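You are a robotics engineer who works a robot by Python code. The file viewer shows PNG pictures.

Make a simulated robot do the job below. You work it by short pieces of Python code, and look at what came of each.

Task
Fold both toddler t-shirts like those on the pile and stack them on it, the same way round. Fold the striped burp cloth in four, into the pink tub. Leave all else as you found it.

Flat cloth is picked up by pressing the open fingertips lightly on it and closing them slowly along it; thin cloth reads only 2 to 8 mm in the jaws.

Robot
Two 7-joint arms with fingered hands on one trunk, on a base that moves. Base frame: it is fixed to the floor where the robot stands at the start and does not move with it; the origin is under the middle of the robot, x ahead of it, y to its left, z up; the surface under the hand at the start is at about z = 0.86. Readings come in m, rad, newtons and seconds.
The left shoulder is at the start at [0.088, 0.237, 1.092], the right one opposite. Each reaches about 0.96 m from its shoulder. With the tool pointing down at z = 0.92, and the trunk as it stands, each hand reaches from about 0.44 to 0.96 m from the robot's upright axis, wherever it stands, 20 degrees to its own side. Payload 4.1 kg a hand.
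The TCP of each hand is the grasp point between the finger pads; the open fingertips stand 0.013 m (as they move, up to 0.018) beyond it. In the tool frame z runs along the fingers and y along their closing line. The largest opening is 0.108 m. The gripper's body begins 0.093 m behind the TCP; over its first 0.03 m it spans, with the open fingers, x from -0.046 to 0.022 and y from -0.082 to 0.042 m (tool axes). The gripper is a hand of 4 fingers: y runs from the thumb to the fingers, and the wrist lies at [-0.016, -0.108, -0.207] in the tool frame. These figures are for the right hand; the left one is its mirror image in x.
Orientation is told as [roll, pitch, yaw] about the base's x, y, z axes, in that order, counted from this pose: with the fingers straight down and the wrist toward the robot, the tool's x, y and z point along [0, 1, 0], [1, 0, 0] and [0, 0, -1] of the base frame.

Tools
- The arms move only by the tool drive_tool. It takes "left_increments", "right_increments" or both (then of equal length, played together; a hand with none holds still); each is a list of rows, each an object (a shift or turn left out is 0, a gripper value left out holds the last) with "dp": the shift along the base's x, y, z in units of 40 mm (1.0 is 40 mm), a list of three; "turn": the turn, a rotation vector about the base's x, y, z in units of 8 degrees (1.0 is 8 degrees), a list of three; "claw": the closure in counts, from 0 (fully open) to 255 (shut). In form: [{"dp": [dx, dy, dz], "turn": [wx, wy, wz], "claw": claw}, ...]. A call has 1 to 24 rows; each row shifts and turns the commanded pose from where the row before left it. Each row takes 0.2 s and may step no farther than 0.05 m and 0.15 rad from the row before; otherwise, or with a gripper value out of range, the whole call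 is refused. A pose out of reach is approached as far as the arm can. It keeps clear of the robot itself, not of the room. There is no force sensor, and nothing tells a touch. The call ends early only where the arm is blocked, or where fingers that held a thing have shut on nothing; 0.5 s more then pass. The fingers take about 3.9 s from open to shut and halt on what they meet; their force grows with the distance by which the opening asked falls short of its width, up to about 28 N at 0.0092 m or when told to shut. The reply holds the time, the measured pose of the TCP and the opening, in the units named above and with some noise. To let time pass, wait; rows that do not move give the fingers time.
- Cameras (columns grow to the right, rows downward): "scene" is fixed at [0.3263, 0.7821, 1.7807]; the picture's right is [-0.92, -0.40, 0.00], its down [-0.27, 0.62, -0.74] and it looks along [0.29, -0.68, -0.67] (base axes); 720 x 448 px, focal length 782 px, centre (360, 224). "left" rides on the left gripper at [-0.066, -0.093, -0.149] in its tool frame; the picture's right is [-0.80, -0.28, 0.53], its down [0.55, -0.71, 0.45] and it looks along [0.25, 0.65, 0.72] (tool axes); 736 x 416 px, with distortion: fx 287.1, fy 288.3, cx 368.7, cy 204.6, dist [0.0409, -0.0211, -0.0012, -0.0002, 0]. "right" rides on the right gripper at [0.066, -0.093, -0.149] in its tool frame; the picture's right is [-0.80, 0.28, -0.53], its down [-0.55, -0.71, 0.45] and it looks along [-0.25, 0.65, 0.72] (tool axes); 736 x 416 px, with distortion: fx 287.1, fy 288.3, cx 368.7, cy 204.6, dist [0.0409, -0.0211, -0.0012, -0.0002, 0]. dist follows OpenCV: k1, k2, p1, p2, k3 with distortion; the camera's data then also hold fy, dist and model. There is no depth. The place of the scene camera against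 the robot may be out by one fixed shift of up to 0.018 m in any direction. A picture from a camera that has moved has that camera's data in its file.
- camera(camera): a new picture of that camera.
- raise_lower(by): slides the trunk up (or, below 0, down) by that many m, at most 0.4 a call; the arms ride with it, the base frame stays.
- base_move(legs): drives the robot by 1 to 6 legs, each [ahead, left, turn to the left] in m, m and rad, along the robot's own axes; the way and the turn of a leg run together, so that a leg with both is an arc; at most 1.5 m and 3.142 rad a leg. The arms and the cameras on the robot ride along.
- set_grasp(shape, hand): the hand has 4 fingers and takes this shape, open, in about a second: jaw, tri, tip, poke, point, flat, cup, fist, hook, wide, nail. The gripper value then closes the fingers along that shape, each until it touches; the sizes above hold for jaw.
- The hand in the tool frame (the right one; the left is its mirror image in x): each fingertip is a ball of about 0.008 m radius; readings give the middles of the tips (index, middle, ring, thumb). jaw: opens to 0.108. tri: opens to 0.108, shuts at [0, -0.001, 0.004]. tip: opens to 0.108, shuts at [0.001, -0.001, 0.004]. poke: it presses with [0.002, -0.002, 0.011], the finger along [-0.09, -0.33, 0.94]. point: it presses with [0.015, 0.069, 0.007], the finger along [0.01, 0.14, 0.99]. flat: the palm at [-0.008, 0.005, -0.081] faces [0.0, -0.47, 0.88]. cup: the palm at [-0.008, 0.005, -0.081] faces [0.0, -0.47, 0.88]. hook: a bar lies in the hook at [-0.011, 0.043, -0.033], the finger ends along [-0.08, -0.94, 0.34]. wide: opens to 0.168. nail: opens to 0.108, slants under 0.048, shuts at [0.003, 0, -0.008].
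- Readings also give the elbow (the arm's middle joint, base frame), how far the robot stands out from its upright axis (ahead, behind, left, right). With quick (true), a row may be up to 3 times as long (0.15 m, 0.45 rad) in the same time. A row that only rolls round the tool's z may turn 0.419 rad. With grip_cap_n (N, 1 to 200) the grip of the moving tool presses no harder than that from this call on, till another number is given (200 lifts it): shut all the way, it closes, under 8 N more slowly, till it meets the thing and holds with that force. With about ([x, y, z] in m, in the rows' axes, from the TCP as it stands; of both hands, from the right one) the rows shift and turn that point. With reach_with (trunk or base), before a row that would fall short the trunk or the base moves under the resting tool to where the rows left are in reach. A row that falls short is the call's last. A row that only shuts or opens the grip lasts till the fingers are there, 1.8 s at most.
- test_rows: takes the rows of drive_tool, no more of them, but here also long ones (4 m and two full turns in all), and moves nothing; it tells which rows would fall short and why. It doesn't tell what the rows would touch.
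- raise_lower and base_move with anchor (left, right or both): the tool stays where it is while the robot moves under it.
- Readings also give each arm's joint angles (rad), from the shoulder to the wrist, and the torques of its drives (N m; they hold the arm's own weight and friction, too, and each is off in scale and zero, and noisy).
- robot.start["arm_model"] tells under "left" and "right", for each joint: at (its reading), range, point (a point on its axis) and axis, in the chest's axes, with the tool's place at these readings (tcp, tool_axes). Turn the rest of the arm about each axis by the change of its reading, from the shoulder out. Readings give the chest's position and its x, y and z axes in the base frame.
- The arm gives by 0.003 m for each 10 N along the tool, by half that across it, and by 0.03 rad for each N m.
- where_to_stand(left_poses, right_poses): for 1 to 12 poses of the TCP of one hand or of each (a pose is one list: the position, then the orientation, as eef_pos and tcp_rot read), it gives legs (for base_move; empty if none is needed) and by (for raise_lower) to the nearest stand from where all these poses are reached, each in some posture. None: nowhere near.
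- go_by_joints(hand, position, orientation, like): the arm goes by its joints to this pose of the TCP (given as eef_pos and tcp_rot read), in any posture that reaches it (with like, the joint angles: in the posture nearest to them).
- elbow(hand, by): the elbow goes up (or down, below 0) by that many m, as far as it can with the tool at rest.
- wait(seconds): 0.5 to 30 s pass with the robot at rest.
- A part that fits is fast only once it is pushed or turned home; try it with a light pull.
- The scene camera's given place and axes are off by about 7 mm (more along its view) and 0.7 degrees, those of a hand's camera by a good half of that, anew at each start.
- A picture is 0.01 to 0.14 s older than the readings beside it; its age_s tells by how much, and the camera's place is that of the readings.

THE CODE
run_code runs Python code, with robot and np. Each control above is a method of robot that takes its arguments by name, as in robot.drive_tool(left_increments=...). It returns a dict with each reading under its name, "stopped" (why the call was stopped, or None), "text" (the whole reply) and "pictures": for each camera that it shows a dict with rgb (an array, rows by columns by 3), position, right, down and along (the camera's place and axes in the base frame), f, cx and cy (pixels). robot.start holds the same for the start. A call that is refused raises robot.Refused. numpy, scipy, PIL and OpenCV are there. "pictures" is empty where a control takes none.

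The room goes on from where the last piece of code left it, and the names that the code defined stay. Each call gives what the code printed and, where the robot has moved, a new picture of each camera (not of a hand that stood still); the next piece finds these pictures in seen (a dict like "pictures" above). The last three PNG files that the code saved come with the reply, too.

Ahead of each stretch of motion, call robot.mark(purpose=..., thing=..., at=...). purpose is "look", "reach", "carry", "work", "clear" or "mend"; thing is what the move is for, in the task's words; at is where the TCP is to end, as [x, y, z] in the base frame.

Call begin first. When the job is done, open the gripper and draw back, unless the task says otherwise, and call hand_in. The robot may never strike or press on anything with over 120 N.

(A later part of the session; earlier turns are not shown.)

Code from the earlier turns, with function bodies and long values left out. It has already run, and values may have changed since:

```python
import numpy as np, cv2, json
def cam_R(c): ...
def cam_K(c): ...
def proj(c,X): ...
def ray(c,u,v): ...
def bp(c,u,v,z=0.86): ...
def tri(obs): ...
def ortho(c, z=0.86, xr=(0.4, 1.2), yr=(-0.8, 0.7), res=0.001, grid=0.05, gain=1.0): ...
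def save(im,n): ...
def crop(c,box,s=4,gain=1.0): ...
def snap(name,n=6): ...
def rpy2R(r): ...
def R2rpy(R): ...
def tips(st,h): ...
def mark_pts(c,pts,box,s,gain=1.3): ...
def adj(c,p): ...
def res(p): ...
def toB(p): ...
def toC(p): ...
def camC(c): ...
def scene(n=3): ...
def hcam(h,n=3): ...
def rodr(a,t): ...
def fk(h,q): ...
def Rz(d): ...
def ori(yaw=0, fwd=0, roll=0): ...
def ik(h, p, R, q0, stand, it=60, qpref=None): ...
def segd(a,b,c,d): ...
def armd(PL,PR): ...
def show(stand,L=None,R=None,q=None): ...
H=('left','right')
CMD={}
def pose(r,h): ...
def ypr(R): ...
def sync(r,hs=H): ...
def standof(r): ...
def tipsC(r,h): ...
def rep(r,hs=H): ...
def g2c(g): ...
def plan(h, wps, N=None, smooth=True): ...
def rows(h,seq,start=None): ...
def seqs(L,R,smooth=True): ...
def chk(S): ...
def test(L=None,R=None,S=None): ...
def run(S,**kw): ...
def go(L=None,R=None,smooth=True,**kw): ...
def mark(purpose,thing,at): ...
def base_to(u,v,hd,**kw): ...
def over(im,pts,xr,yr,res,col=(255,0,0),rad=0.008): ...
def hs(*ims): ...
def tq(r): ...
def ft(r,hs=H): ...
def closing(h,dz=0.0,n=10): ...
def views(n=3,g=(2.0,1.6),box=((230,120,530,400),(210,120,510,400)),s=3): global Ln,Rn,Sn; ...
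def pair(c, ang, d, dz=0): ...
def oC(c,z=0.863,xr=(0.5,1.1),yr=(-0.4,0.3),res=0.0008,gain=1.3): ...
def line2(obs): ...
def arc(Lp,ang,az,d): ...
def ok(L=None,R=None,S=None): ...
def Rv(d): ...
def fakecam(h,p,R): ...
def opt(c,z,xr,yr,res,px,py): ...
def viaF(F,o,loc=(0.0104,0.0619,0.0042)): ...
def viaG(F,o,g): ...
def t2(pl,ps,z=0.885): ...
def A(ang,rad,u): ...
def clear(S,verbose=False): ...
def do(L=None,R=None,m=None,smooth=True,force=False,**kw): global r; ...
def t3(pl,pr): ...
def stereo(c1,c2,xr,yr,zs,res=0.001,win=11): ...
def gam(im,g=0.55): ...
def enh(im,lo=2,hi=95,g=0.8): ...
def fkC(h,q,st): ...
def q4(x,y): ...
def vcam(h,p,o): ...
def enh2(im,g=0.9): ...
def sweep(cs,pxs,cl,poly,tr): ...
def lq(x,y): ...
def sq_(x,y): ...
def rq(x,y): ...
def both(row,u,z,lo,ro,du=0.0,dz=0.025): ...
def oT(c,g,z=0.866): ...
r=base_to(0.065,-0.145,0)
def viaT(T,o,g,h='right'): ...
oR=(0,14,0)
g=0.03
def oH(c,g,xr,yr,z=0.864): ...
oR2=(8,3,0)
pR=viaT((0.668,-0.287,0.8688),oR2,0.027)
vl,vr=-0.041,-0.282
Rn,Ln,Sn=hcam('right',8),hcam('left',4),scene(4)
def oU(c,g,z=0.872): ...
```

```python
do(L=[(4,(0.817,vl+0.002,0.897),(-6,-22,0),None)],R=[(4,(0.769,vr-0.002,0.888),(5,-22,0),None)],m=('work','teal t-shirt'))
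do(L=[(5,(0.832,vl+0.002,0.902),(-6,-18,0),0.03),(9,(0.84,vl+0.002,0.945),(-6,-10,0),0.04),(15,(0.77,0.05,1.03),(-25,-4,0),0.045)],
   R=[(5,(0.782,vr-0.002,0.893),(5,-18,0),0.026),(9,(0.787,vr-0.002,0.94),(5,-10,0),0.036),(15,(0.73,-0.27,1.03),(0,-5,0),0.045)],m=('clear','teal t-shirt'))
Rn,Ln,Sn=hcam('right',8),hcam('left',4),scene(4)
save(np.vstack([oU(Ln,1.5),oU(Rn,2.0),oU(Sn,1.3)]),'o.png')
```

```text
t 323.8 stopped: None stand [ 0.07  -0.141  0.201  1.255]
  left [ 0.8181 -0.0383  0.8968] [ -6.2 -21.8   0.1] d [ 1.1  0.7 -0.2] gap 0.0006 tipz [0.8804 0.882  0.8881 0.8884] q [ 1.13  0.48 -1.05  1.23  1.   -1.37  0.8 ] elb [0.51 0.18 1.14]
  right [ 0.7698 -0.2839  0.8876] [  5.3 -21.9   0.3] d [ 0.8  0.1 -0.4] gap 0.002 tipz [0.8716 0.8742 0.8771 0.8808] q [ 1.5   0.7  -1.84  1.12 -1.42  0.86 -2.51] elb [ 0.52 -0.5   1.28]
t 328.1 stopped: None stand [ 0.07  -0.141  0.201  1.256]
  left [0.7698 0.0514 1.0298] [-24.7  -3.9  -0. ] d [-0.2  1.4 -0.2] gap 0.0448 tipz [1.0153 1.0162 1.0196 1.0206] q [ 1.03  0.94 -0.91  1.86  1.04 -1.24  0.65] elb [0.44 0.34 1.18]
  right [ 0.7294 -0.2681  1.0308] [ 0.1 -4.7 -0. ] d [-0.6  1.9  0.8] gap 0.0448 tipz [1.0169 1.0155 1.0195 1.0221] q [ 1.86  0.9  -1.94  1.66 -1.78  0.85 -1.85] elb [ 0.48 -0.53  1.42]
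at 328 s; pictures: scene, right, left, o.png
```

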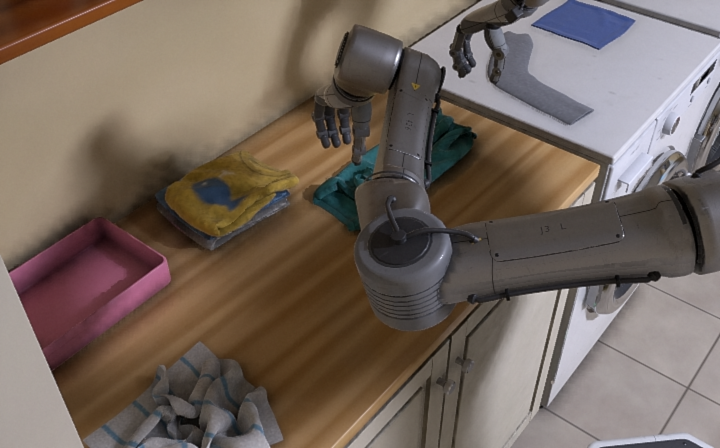

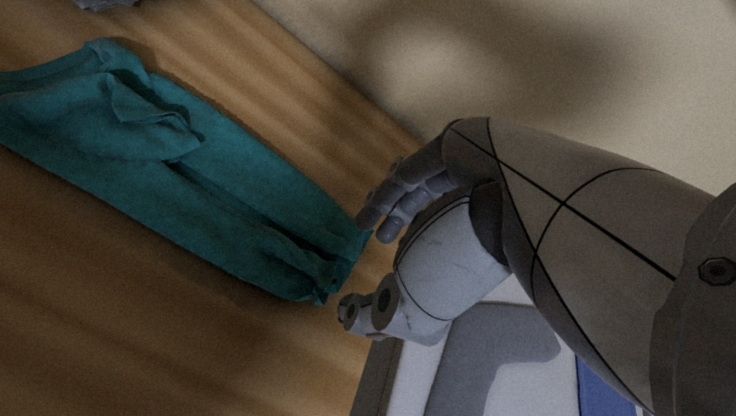

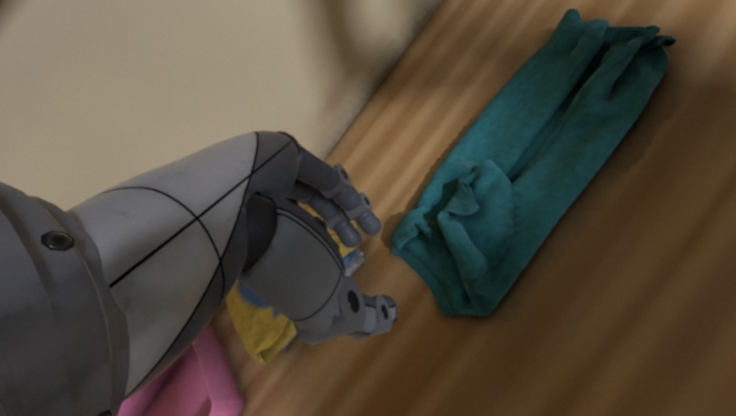

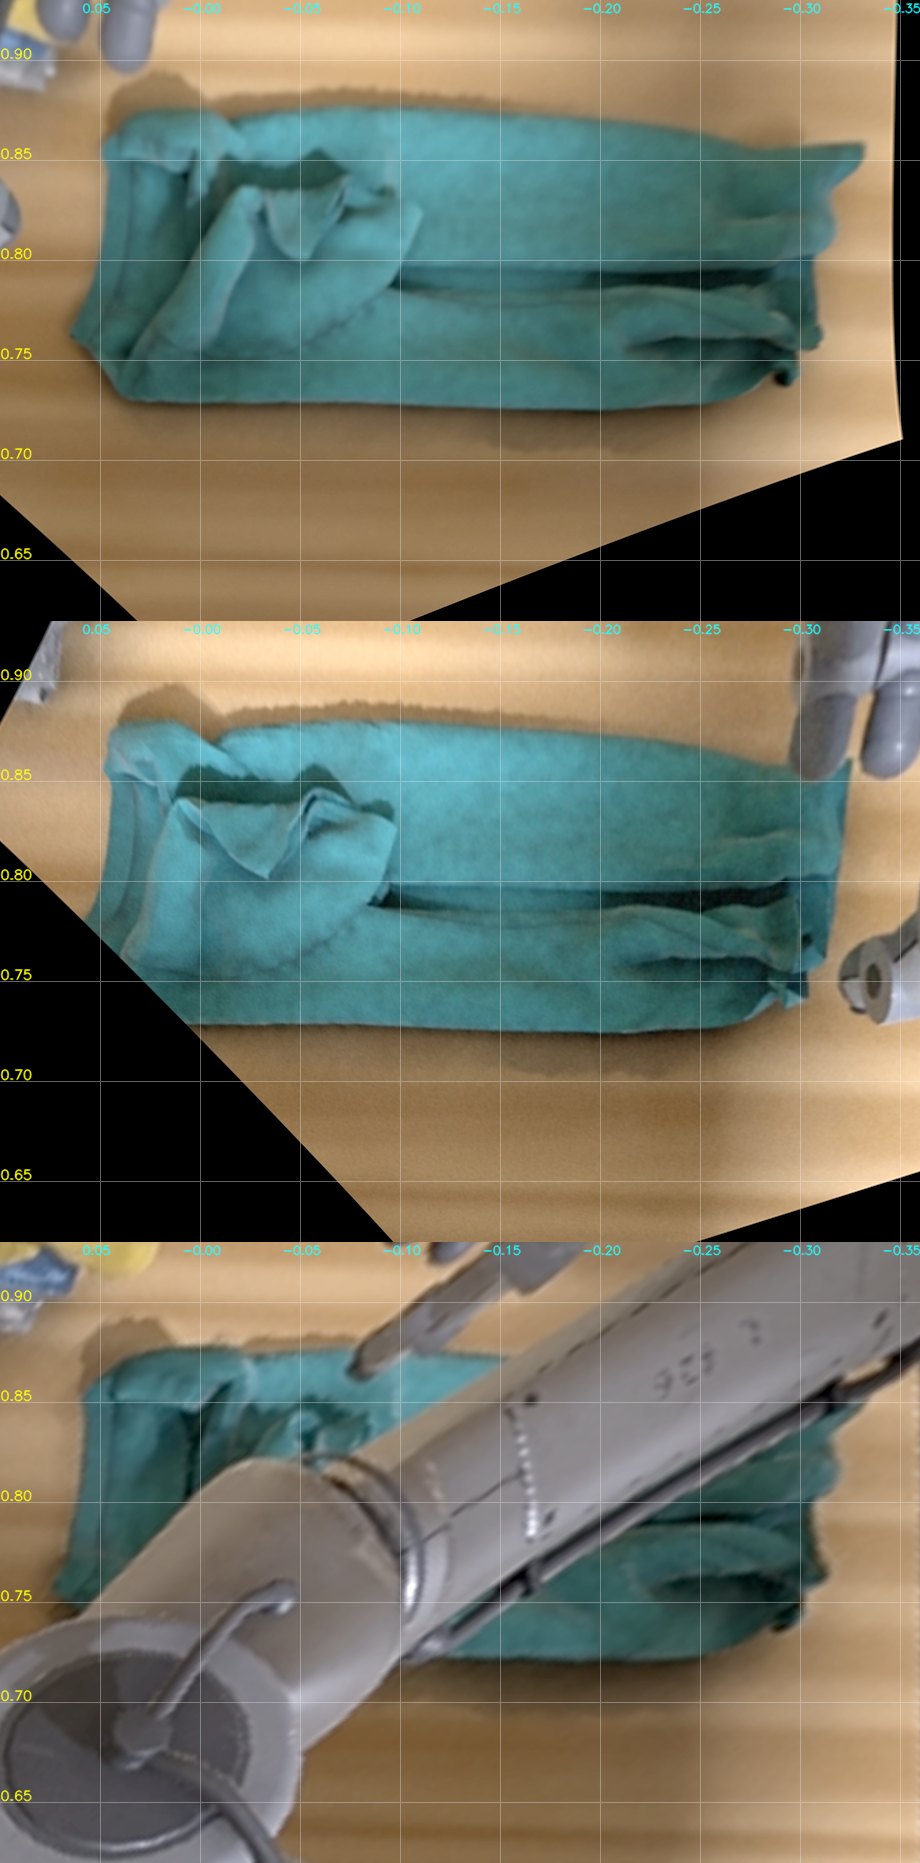

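```python
qn={h:np.array(r[h+'_joint angles']) for h in H}
for st in [(0.16,-0.15,0,1.255),(0.16,-0.15,-8,1.255)]:
    print(st)
    q=show(st,((0.80,0.016,0.872),(-90,4,0)),((0.78,-0.42,1.05),(0,0,0)),qn)
    q=show(st,((0.80,-0.125,1.01),(-90,-10,0)),None,q)
    q=show(st,((0.80,-0.265,0.91),(-90,-30,0)),((0.78,-0.42,1.05),(0,0,0)),q)
    q=show(st,((0.86,-0.18,0.875),(-20,-8,-10)),((0.86,-0.29,0.875),(20,-8,10)),q)
print('pile')
for st in [(0.19,0.12,0,1.255),(0.19,0.12,0,1.19),(0.19,0.15,-6,1.19)]:
    q2=show(st,((0.91,0.21,1.08),(-24,12,-10)),((0.90,0.10,1.08),(14,12,10)),q)
    q2=show(st,((1.04,0.20,0.955),(-24,5,-10)),((1.03,0.09,0.945),(14,5,10)),q2)
for n,obs in [('sleeve top',[(Ln,437,219),(Rn,108,74)]),('far sh',[(Ln,392,247),(Rn,86,44)]),('far hem tip',[(Ln,571,10),(Rn,372,226)])]:
    p,e=tri(obs); print(n,np.round(p,3),np.round(e,1).tolist())
save(hs(enh2(crop(Ln,(380,140,540,330),6,1.0)),enh2(crop(Rn,(0,20,160,210),6,1.0))),'a.png')
```

```text
(0.16, -0.15, 0, 1.255)
  left ((0.8, 0.016, 0.872), (-90, 4, 0)) err 0.000 0.0 [ 0.83  0.78 -0.81  1.53  1.67 -1.16 -0.93] elbow [0.51 0.3  1.1 ] wrist [0.82 0.14 1.07]
  right ((0.78, -0.42, 1.05), (0, 0, 0)) err 0.000 0.0 [ 1.68  1.31 -1.75  1.86 -1.93  0.87 -2.03] elbow [ 0.48 -0.67  1.39] wrist [ 0.67 -0.44  1.26]
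   dist [0.62 0.56 0.6  0.47]
  left ((0.8, -0.125, 1.01), (-90, -10, 0)) err 0.000 0.0 [ 1.24  0.64 -1.03  1.63  1.57 -1.29 -0.41] elbow [0.6  0.21 1.2 ] wrist [ 0.82 -0.05  1.23]
  left ((0.8, -0.265, 0.91), (-90, -30, 0)) err 0.000 0.0 [ 1.4   0.1  -1.31  1.06  1.42 -1.34 -0.36] elbow [ 0.61 -0.    1.19] wrist [ 0.82 -0.27  1.14]
  right ((0.78, -0.42, 1.05), (0, 0, 0)) err 0.000 0.0 [ 1.55  1.32 -1.57  1.86 -1.96  0.94 -2.08] elbow [ 0.47 -0.68  1.36] wrist [ 0.67 -0.44  1.26]
   dist [0.24 0.17 0.24 0.15]
  left ((0.86, -0.18, 0.875), (-20, -8, -10)) err 0.000 0.0 [ 0.91  0.3  -0.89  1.4   0.69 -1.23  0.76] elbow [0.56 0.13 1.05] wrist [ 0.8  -0.1   1.09]
  right ((0.86, -0.29, 0.875), (20, -8, 10)) err 0.000 0.0 [ 1.23  0.82 -1.49  1.21 -1.57  0.67 -2.79] elbow [ 0.58 -0.57  1.21] wrist [ 0.8  -0.37  1.09]
   dist [0.26 0.25 0.25 0.11]
(0.16, -0.15, -8, 1.255)
  left ((0.8, 0.016, 0.872), (-90, 4, 0)) err 0.000 0.0 [ 0.68  0.96 -0.73  1.67  1.69 -1.1  -0.89] elbow [0.53 0.32 1.11] wrist [0.82 0.14 1.07]
  right ((0.78, -0.42, 1.05), (0, 0, 0)) err 0.000 0.0 [ 1.7   1.1  -1.73  1.74 -1.89  0.85 -2.09] elbow [ 0.47 -0.66  1.39] wrist [ 0.67 -0.44  1.26]
   dist [0.62 0.56 0.6  0.47]
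  left ((0.8, -0.125, 1.01), (-90, -10, 0)) err 0.000 0.0 [ 1.14  0.83 -0.97  1.78  1.56 -1.27 -0.33] elbow [0.62 0.23 1.2 ] wrist [ 0.82 -0.05  1.23]
  left ((0.8, -0.265, 0.91), (-90, -30, 0)) err 0.000 0.0 [ 1.32  0.33 -1.3   1.29  1.4  -1.35 -0.23] elbow [0.65 0.02 1.19] wrist [ 0.82 -0.27  1.14]
  right ((0.78, -0.42, 1.05), (0, 0, 0)) err 0.000 0.0 [ 1.61  1.11 -1.6   1.75 -1.92  0.91 -2.12] elbow [ 0.46 -0.67  1.36] wrist [ 0.67 -0.44  1.26]
   dist [0.24 0.17 0.24 0.15]
  left ((0.86, -0.18, 0.875), (-20, -8, -10)) err 0.000 0.0 [ 0.81  0.48 -0.84  1.57  0.68 -1.25  0.85] elbow [0.58 0.15 1.04] wrist [ 0.8  -0.1   1.09]
  right ((0.86, -0.29, 0.875), (20, -8, 10)) err 0.000 0.0 [ 1.26  0.6  -1.44  1.04 -1.55  0.73 -2.91] elbow [ 0.55 -0.56  1.19] wrist [ 0.8  -0.37  1.09]
   dist [0.26 0.25 0.25 0.11]
pile
  left ((0.91, 0.21, 1.08), (-24, 12, -10)) err 0.000 0.0 [ 0.95  0.74 -0.73  1.85  0.84 -1.14  0.74] elbow [0.58 0.55 1.13] wrist [0.8  0.32 1.25]
  right ((0.9, 0.1, 1.08), (14, 12, 10)) err 0.000 0.0 [ 1.56  0.84 -1.42  1.57 -2.08  0.8  -2.  ] elbow [ 0.62 -0.28  1.33] wrist [0.77 0.01 1.25]
   dist [0.3  0.28 0.28 0.11]
  left ((1.04, 0.2, 0.955), (-24, 5, -10)) err 0.000 0.0 [ 1.14  0.46 -0.91  1.03  1.08 -0.86  0.32] elbow [0.63 0.43 1.14] wrist [0.95 0.3  1.15]
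  right ((1.03, 0.09, 0.945), (14, 5, 10)) err 0.000 0.0 [ 1.36  0.47 -1.43  0.7  -1.55  0.59 -2.82] elbow [ 0.65 -0.17  1.21] wrist [0.92 0.01 1.14]
   dist [0.29 0.27 0.26 0.11]
  left ((0.91, 0.21, 1.08), (-24, 12, -10)) err 0.000 0.0 [ 1.05  0.76 -0.69  1.86  0.94 -1.23  0.75] elbow [0.59 0.55 1.1 ] wrist [0.8  0.32 1.25]
  right ((0.9, 0.1, 1.08), (14, 12, 10)) err 0.000 0.0 [ 1.65  0.87 -1.41  1.56 -1.94  0.84 -2.09] elbow [ 0.61 -0.28  1.3 ] wrist [0.77 0.01 1.25]
   dist [0.3  0.28 0.28 0.11]
  left ((1.04, 0.2, 0.955), (-24, 5, -10)) err 0.000 0.0 [ 1.2   0.51 -0.87  1.1   1.1  -0.96  0.37] elbow [0.64 0.44 1.11] wrist [0.95 0.3  1.15]
  right ((1.03, 0.09, 0.945), (14, 5, 10)) err 0.000 0.0 [ 1.45  0.53 -1.42  0.78 -1.56  0.67 -2.77] elbow [ 0.65 -0.18  1.19] wrist [0.92 0.01 1.14]
   dist [0.29 0.27 0.26 0.11]
  left ((0.91, 0.21, 1.08), (-24, 12, -10)) err 0.000 0.0 [ 0.99  0.83 -0.65  1.94  0.9  -1.27  0.82] elbow [0.62 0.56 1.1 ] wrist [0.8  0.32 1.25]
  right ((0.9, 0.1, 1.08), (14, 12, 10)) err 0.000 0.0 [ 1.66  0.79 -1.41  1.47 -1.87  0.79 -2.21] elbow [ 0.59 -0.26  1.29] wrist [0.77 0.01 1.25]
   dist [0.3  0.28 0.28 0.11]
  left ((1.04, 0.2, 0.955), (-24, 5, -10)) err 0.000 0.0 [ 1.12  0.61 -0.84  1.24  1.02 -1.    0.48] elbow [0.66 0.47 1.09] wrist [0.95 0.3  1.15]
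  right ((1.03, 0.09, 0.945), (14, 5, 10)) err 0.000 0.0 [ 1.43  0.39 -1.3   0.62 -1.54  0.71 -2.97] elbow [ 0.63 -0.15  1.17] wrist [0.92 0.01 1.14]
   dist [0.29 0.27 0.26 0.11]
sleeve top [ 0.818 -0.013  0.906] [[-1.0, -0.8], [-1.1, 1.1]]
far sh [0.855 0.043 0.877] [[2.0, 1.6], [2.0, -2.3]]
far hem tip [ 0.849 -0.314  0.888] [[-2.8, -2.0], [-2.0, 2.5]]
at 328 s; pictures: a.png
```

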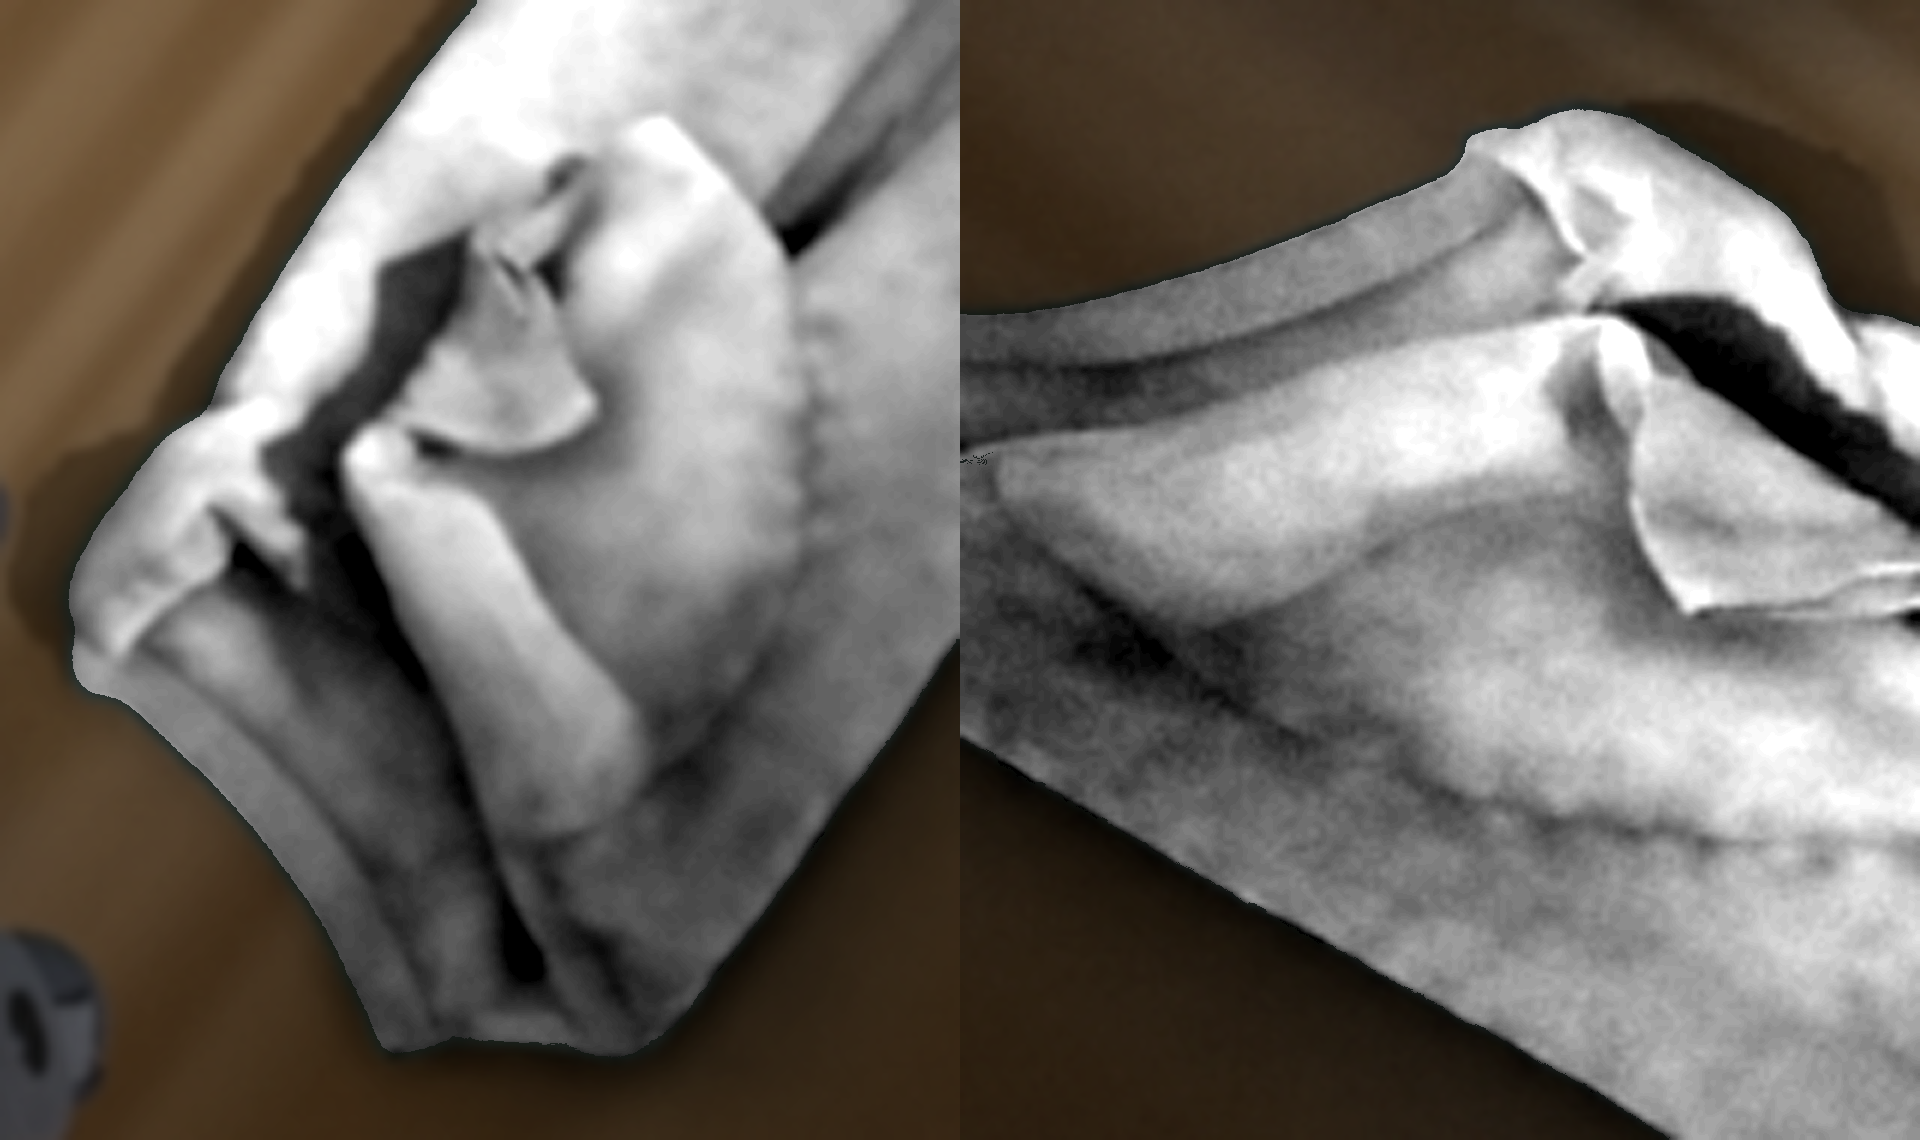

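```python
mark('reach','teal t-shirt',(0.80,0.016,0.875))
r=base_to(0.16,-0.15,-3)
do(L=[(9,(0.808,-0.036,0.94),(-90,0,0),0.036),(13,(0.808,-0.036,0.886),None,None),(14,None,None,None),(17,(0.806,-0.03,0.922),None,None),(20,(0.80,0.012,0.915),(-90,4,0),None),(25,(0.80,0.016,0.8718),None,None)],
   R=[(9,(0.76,-0.40,1.04),(10,-3,0),0.045)],m=('reach','teal t-shirt'))
views(5,g=(2.4,2.0)); print(np.round(tipsC(r,'left'),3))
save(np.vstack([oU(Ln,1.5),oU(Rn,2.0)]),'o.png')
```

```text
t 329.9 stopped: None stand [ 0.159 -0.154 -3.638  1.256]
  left [ 8.7090e-01 -1.0000e-04  1.0305e+00] [-28.1  -3.9   0. ] d [0. 0. 0.] gap 0.0448 tipz [1.016  1.0169 1.0203 1.0213] q [ 1.03  0.94 -0.91  1.86  1.04 -1.24  0.65] elb [0.56 0.31 1.18]
  right [ 0.8119 -0.3174  1.0309] [-3.2 -5.   0. ] d [0. 0. 0.] gap 0.0448 tipz [1.0164 1.0154 1.0195 1.0224] q [ 1.86  0.9  -1.94  1.66 -1.77  0.85 -1.86] elb [ 0.55 -0.56  1.42]
t 336.6 stopped: None stand [ 0.159 -0.154 -3.638  1.255]
  left [0.8011 0.0158 0.8755] [-89.8   4.4   0.1] d [ 1.1 -0.2  3.7] gap 0.037 tipz [0.8655 0.8658 0.8695 0.862 ] q [ 0.82  0.92 -0.87  1.63  1.74 -1.06 -0.9 ] elb [0.53 0.32 1.12]
  right [ 0.7602 -0.4     1.0393] [ 9.9 -3.1 -0.2] d [ 0.2  0.  -0.7] gap 0.0448 tipz [1.0258 1.0248 1.029  1.0298] q [ 1.85  1.19 -1.98  1.85 -1.79  0.68 -2.18] elb [ 0.48 -0.65  1.42]
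[[ 0.792 -0.01   0.874]
 [ 0.811 -0.009  0.874]
 [ 0.829 -0.011  0.878]
 [ 0.803  0.043  0.87 ]]
at 337 s; pictures: scene, right, left, h.png, o.png
```

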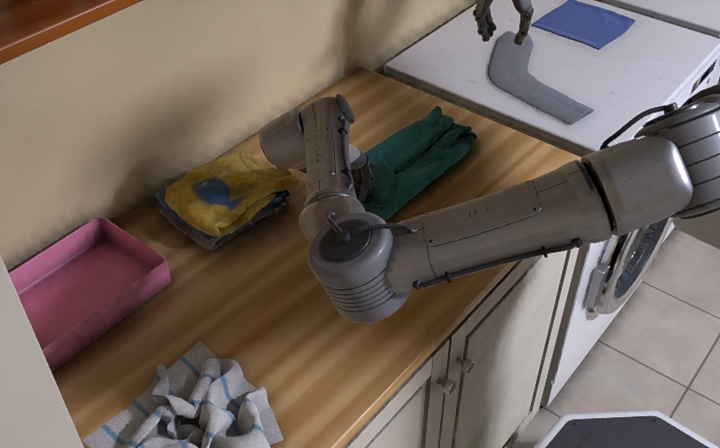

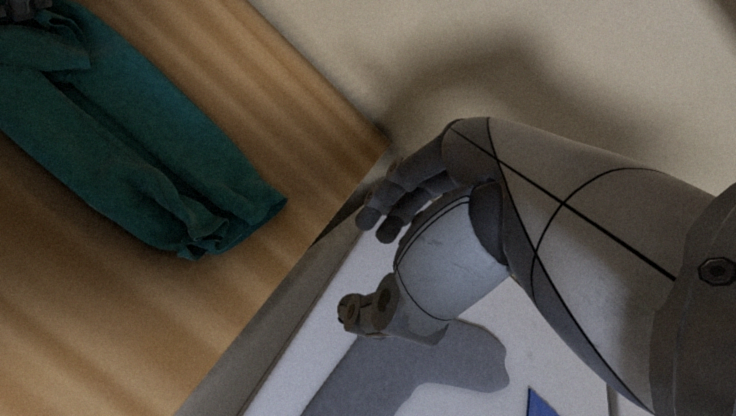

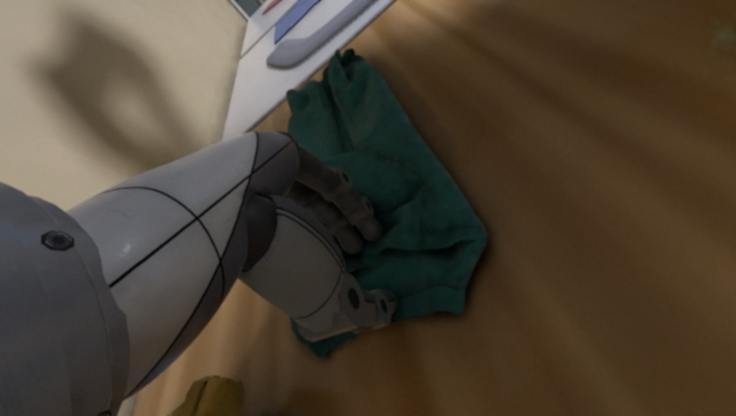

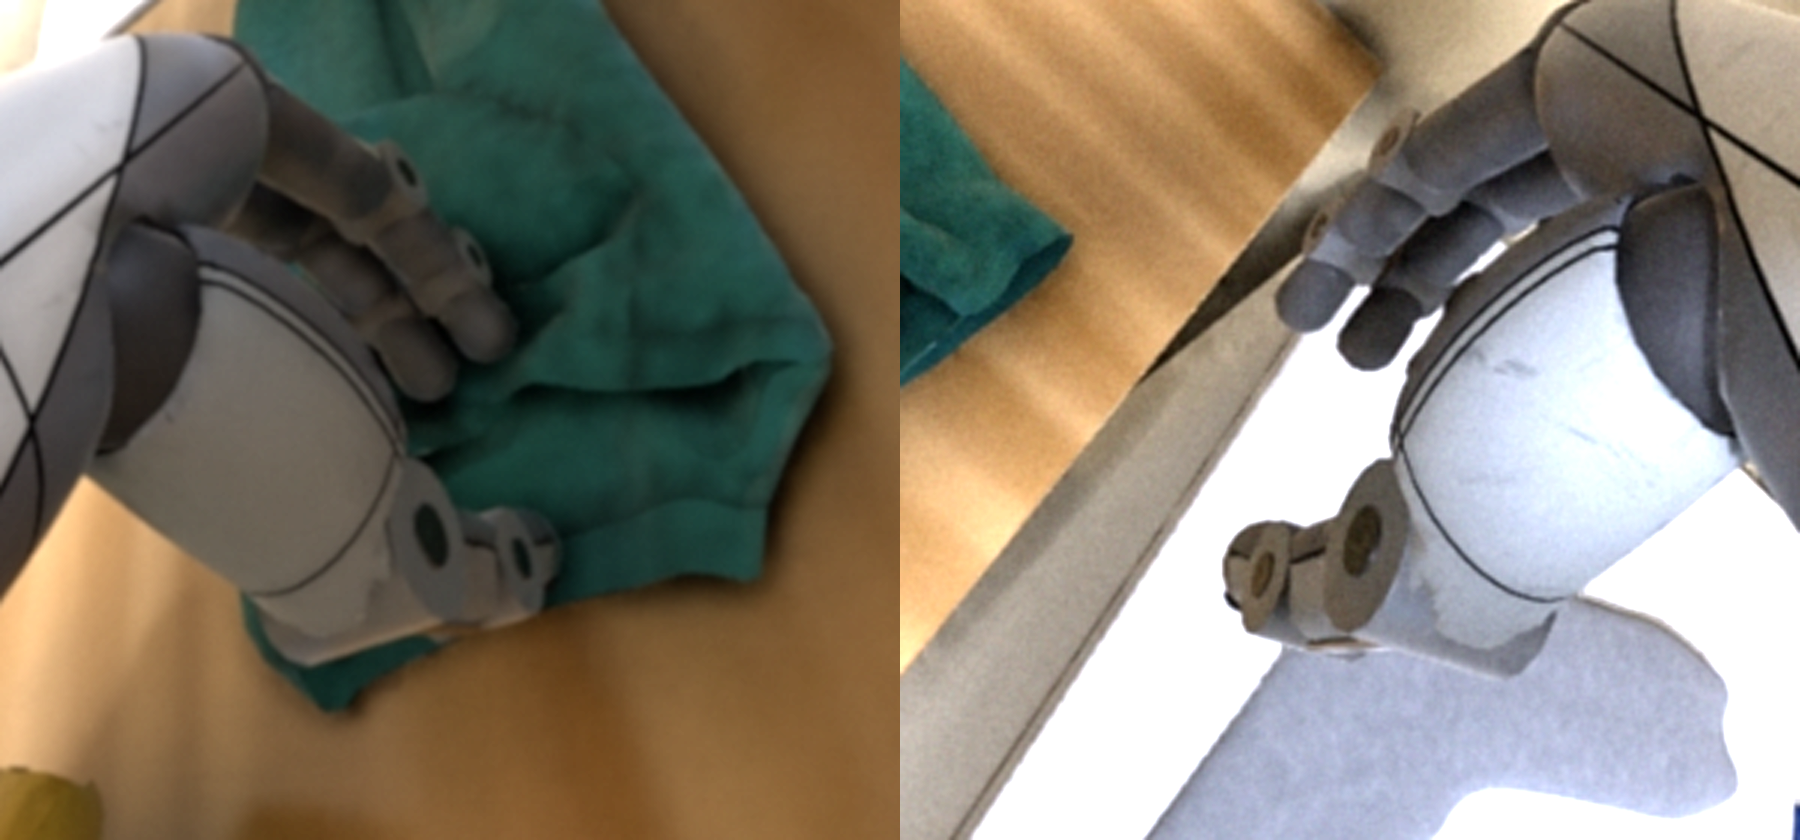

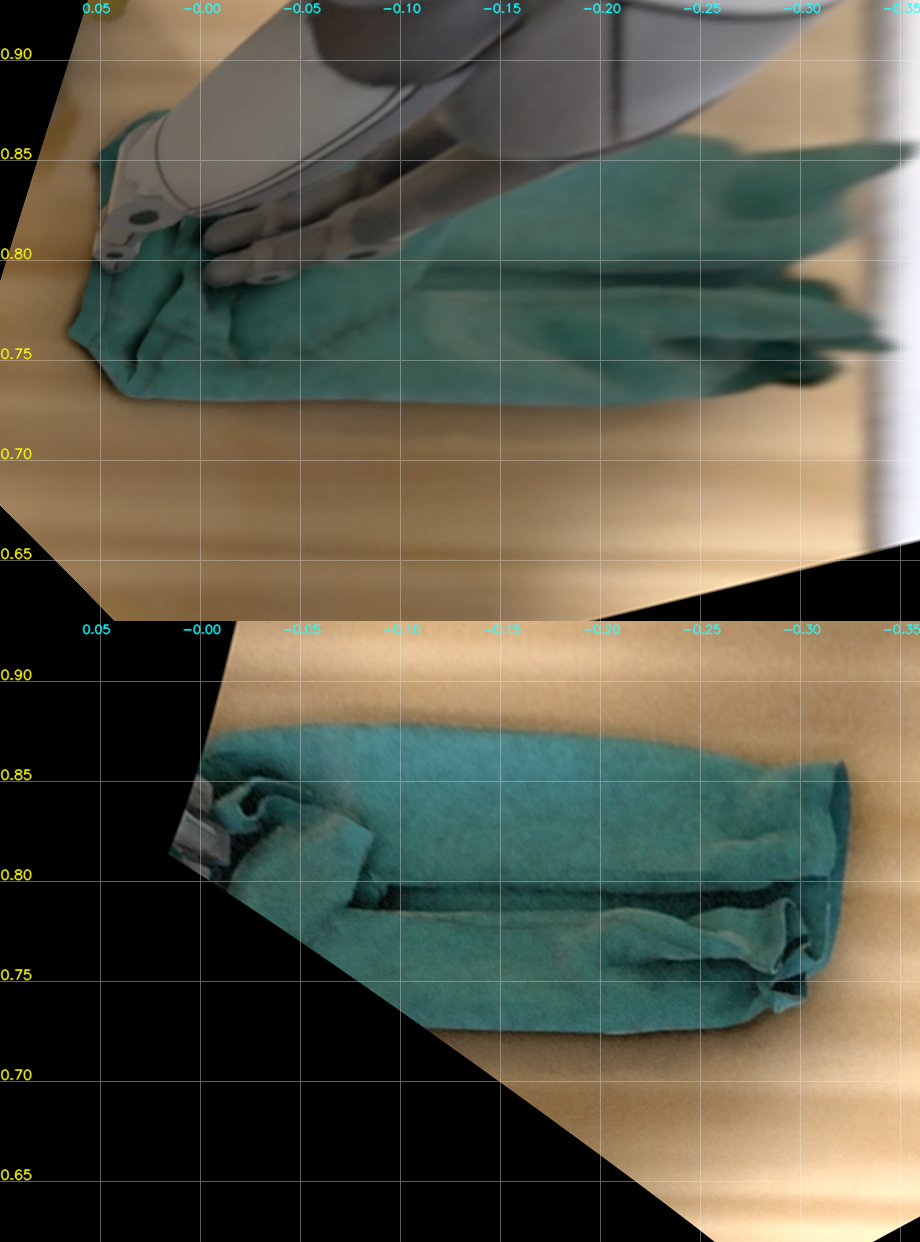

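```python
do(L=[(7,(0.80,0.004,0.8718),(-90,5,0),0.012),(9,(0.80,-0.001,0.8718),None,0.0),(12,None,None,None)],m=('reach','teal t-shirt'))
views(4,g=(2.4,2.2))
do(L=[(4,(0.80,-0.006,0.905),(-90,2,0),None),(9,(0.80,-0.045,0.972),(-90,-4,0),None),(15,(0.80,-0.125,1.008),(-90,-10,0),None)],m=('work','teal t-shirt'))
Rn,Ln,Sn=hcam('right',6),hcam('left',4),scene(4)
save(gam(np.vstack([crop(Ln,(0,0,736,416),2,1.5),crop(Rn,(0,0,736,416),2,2.0)]),0.7),'a.png')
```

```text
t 339.5 stopped: None stand [ 0.159 -0.154 -3.638  1.254]
  left [ 0.802  -0.0021  0.8754] [-89.7   5.3  -0.1] d [ 2.  -1.1  3.6] gap 0.0014 tipz [0.8643 0.8677 0.8661 0.8697] q [ 0.82  0.89 -0.87  1.63  1.73 -1.05 -0.88] elb [0.53 0.31 1.12]
t 341.4 stopped: stopped in row 8 (left hand): the held thing left the tool; the commanded pose is now the measured one stand [ 0.159 -0.154 -3.638  1.254]
  left [ 0.8014 -0.0274  0.949 ] [-90.   -1.9   0. ] d [  1.4  97.6 -59. ] gap 0.0 tipz [0.9354 0.94   0.9393 0.9414] q [ 0.96  0.91 -0.91  1.76  1.65 -1.16 -0.63] elb [0.56 0.3  1.16]
  right [ 0.7609 -0.4     1.0389] [ 9.8 -3.1 -0.1] d [ 0.9 -0.  -1.1] gap 0.0448 tipz [1.0254 1.0244 1.0286 1.0294] q [ 1.85  1.19 -1.98  1.85 -1.79  0.68 -2.18] elb [ 0.48 -0.65  1.42]
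time: 341.4
left_eef_pos: [0.7632, -0.2459, 0.949]
left_tcp_rot: [0.0, 0.033, -1.848]
left_finger_gap: 0.0
left_shape: jaw
left_fingertips: [[-0.0109, 0.0088, 0.0053], [0.0095, -0.0007, 0.001], [0.0279, 0.0039, 0.0016], [-0.0032, 0.0017, -0.0005]]
left_joint angles: [0.965, 0.909, -0.906, 1.756, 1.648, -1.157, -0.63]
left_joint torques: [21.17, 11.06, 10.02, 1.83, -0.25, 0.55, 0.03]
left_elbow: [0.618, 0.14, 1.16]
right_eef_pos: [0.6222, -0.5932, 1.0389]
right_tcp_rot: [-0.002, 0.054, -0.106]
right_finger_gap: 0.0448
right_shape: jaw
right_fingertips: [[0.0085, 0.0302, 0.0039], [-0.0106, 0.029
at 341 s; pictures: scene, left, h.png, a.png
```

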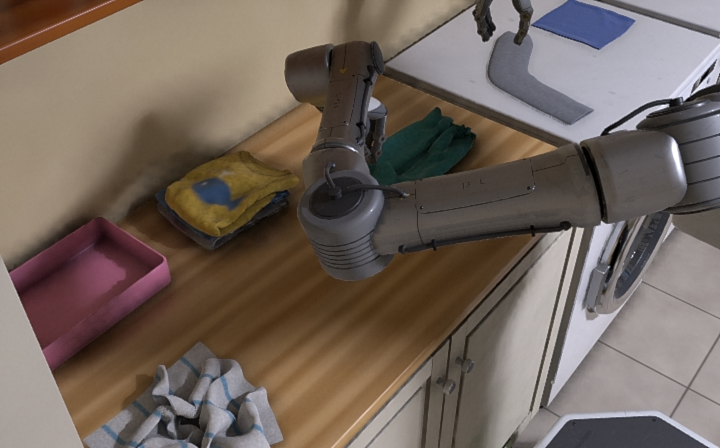

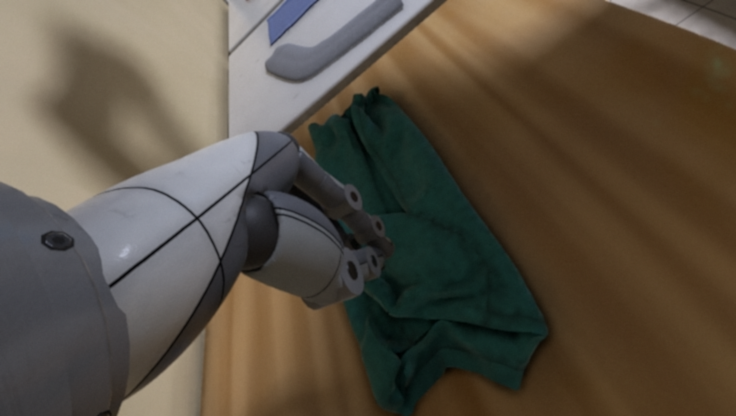

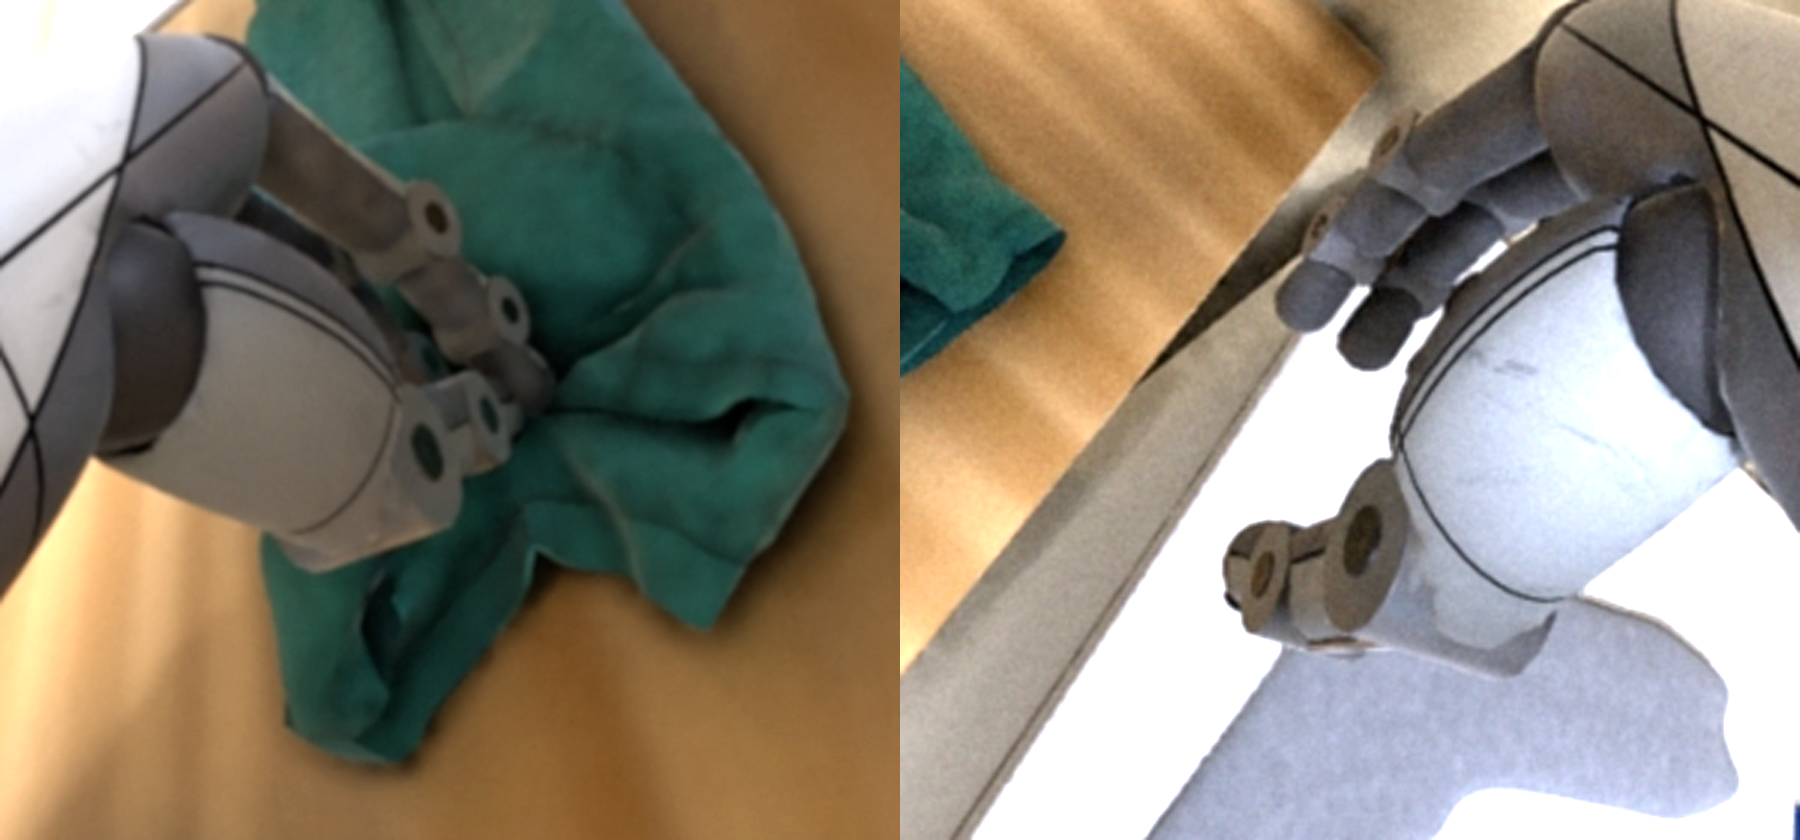

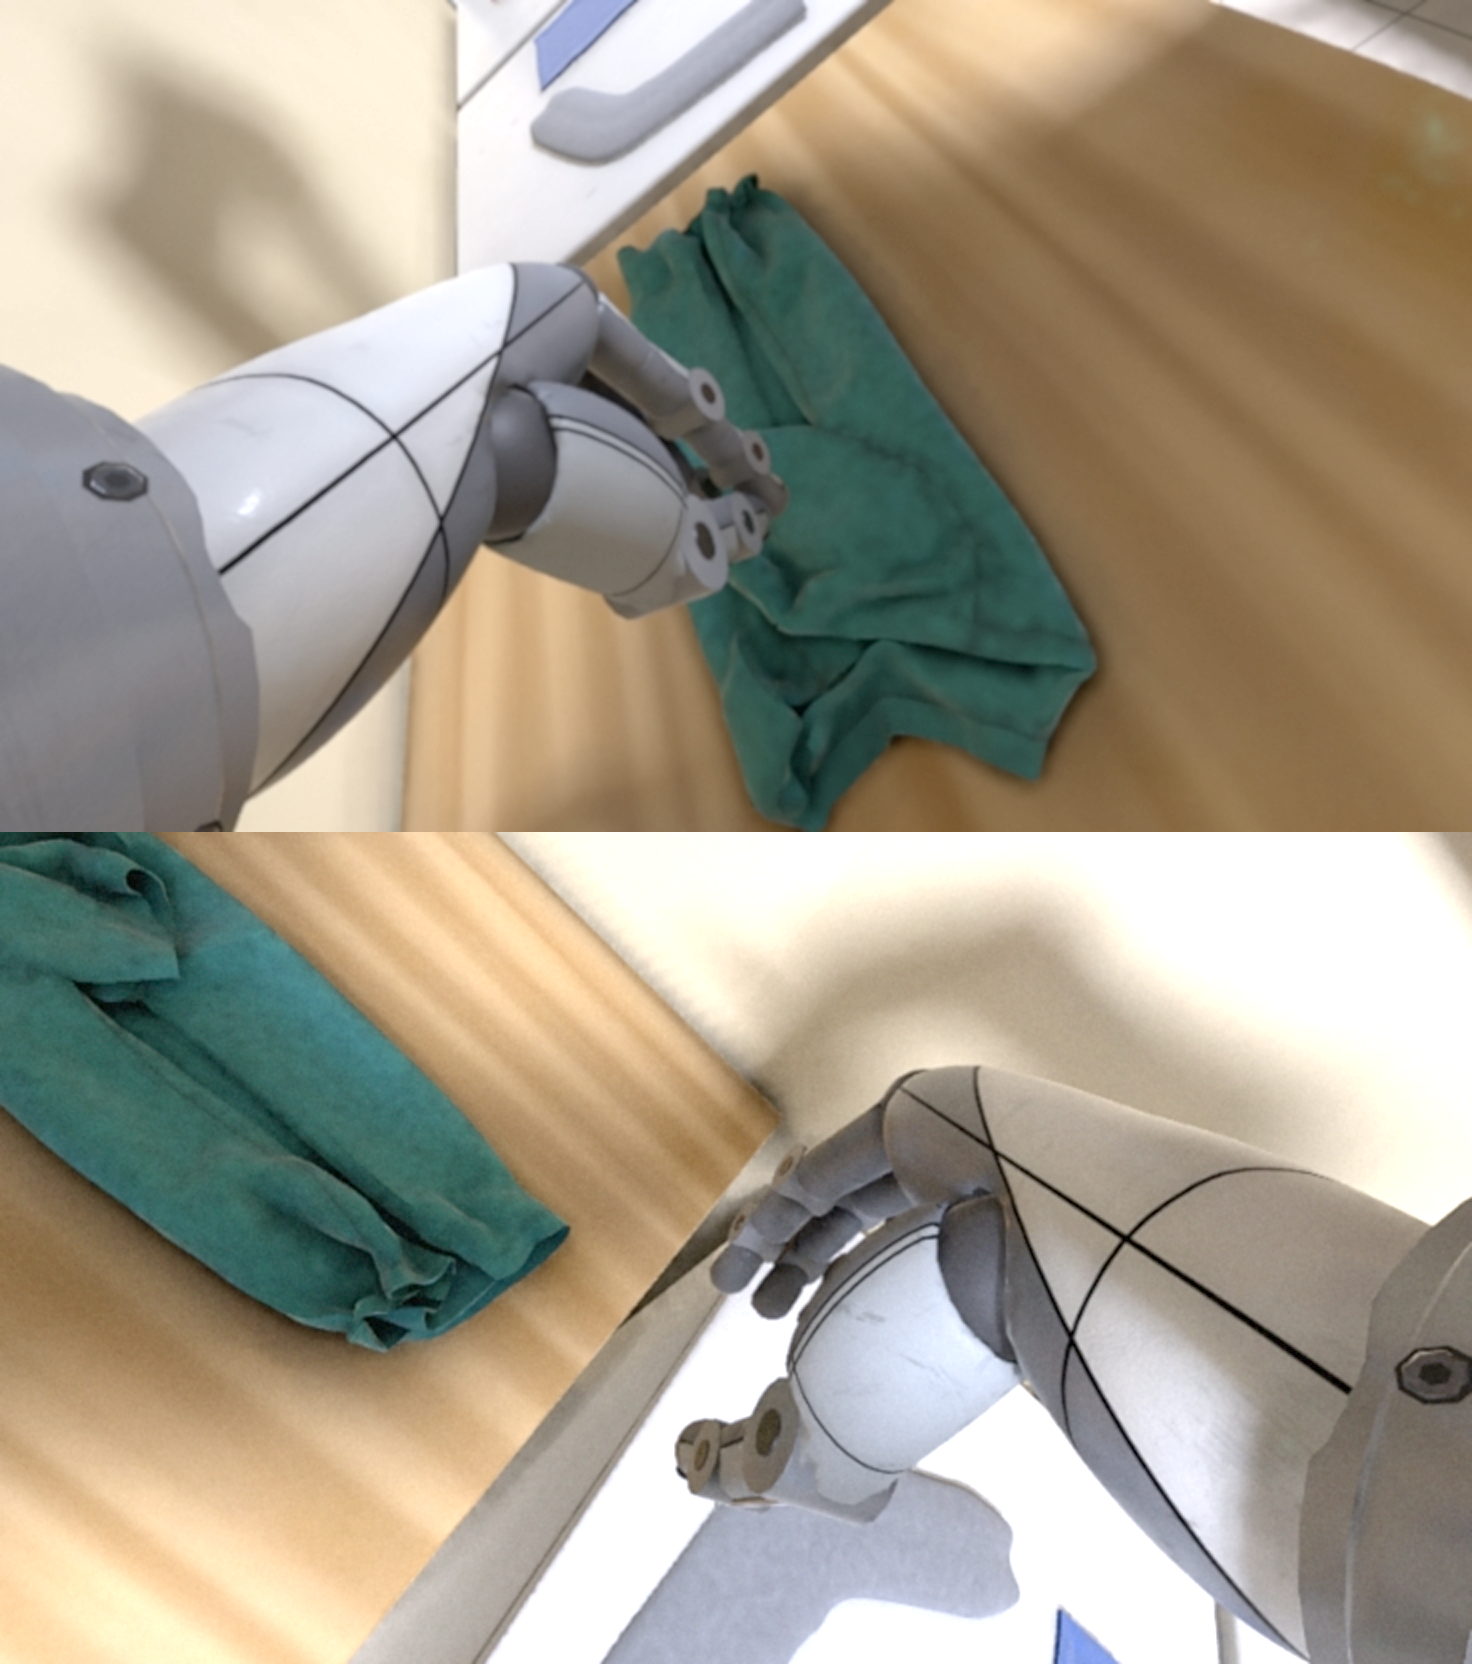

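```python
print(CMD['left'])
Ln=hcam('left',20); LC=Ln
save(enh2(crop(Ln,(330,220,570,416),7,1.0)),'a.png')
save(gam(ortho(Ln,0.87,(0.70,0.90),(-0.12,0.10),0.00025,gain=1.6),0.7),'o.png')
```

```text
[array([ 0.80136754, -0.02740651,  0.949     ]), array([[ 9.99999954e-01,  3.03512520e-04, -1.00195505e-05],
       [ 3.03677857e-04, -9.99455503e-01,  3.29940093e-02],
       [ 0.00000000e+00, -3.29940108e-02, -9.99455549e-01]]), 255]
at 341 s; pictures: a.png, o.png
```

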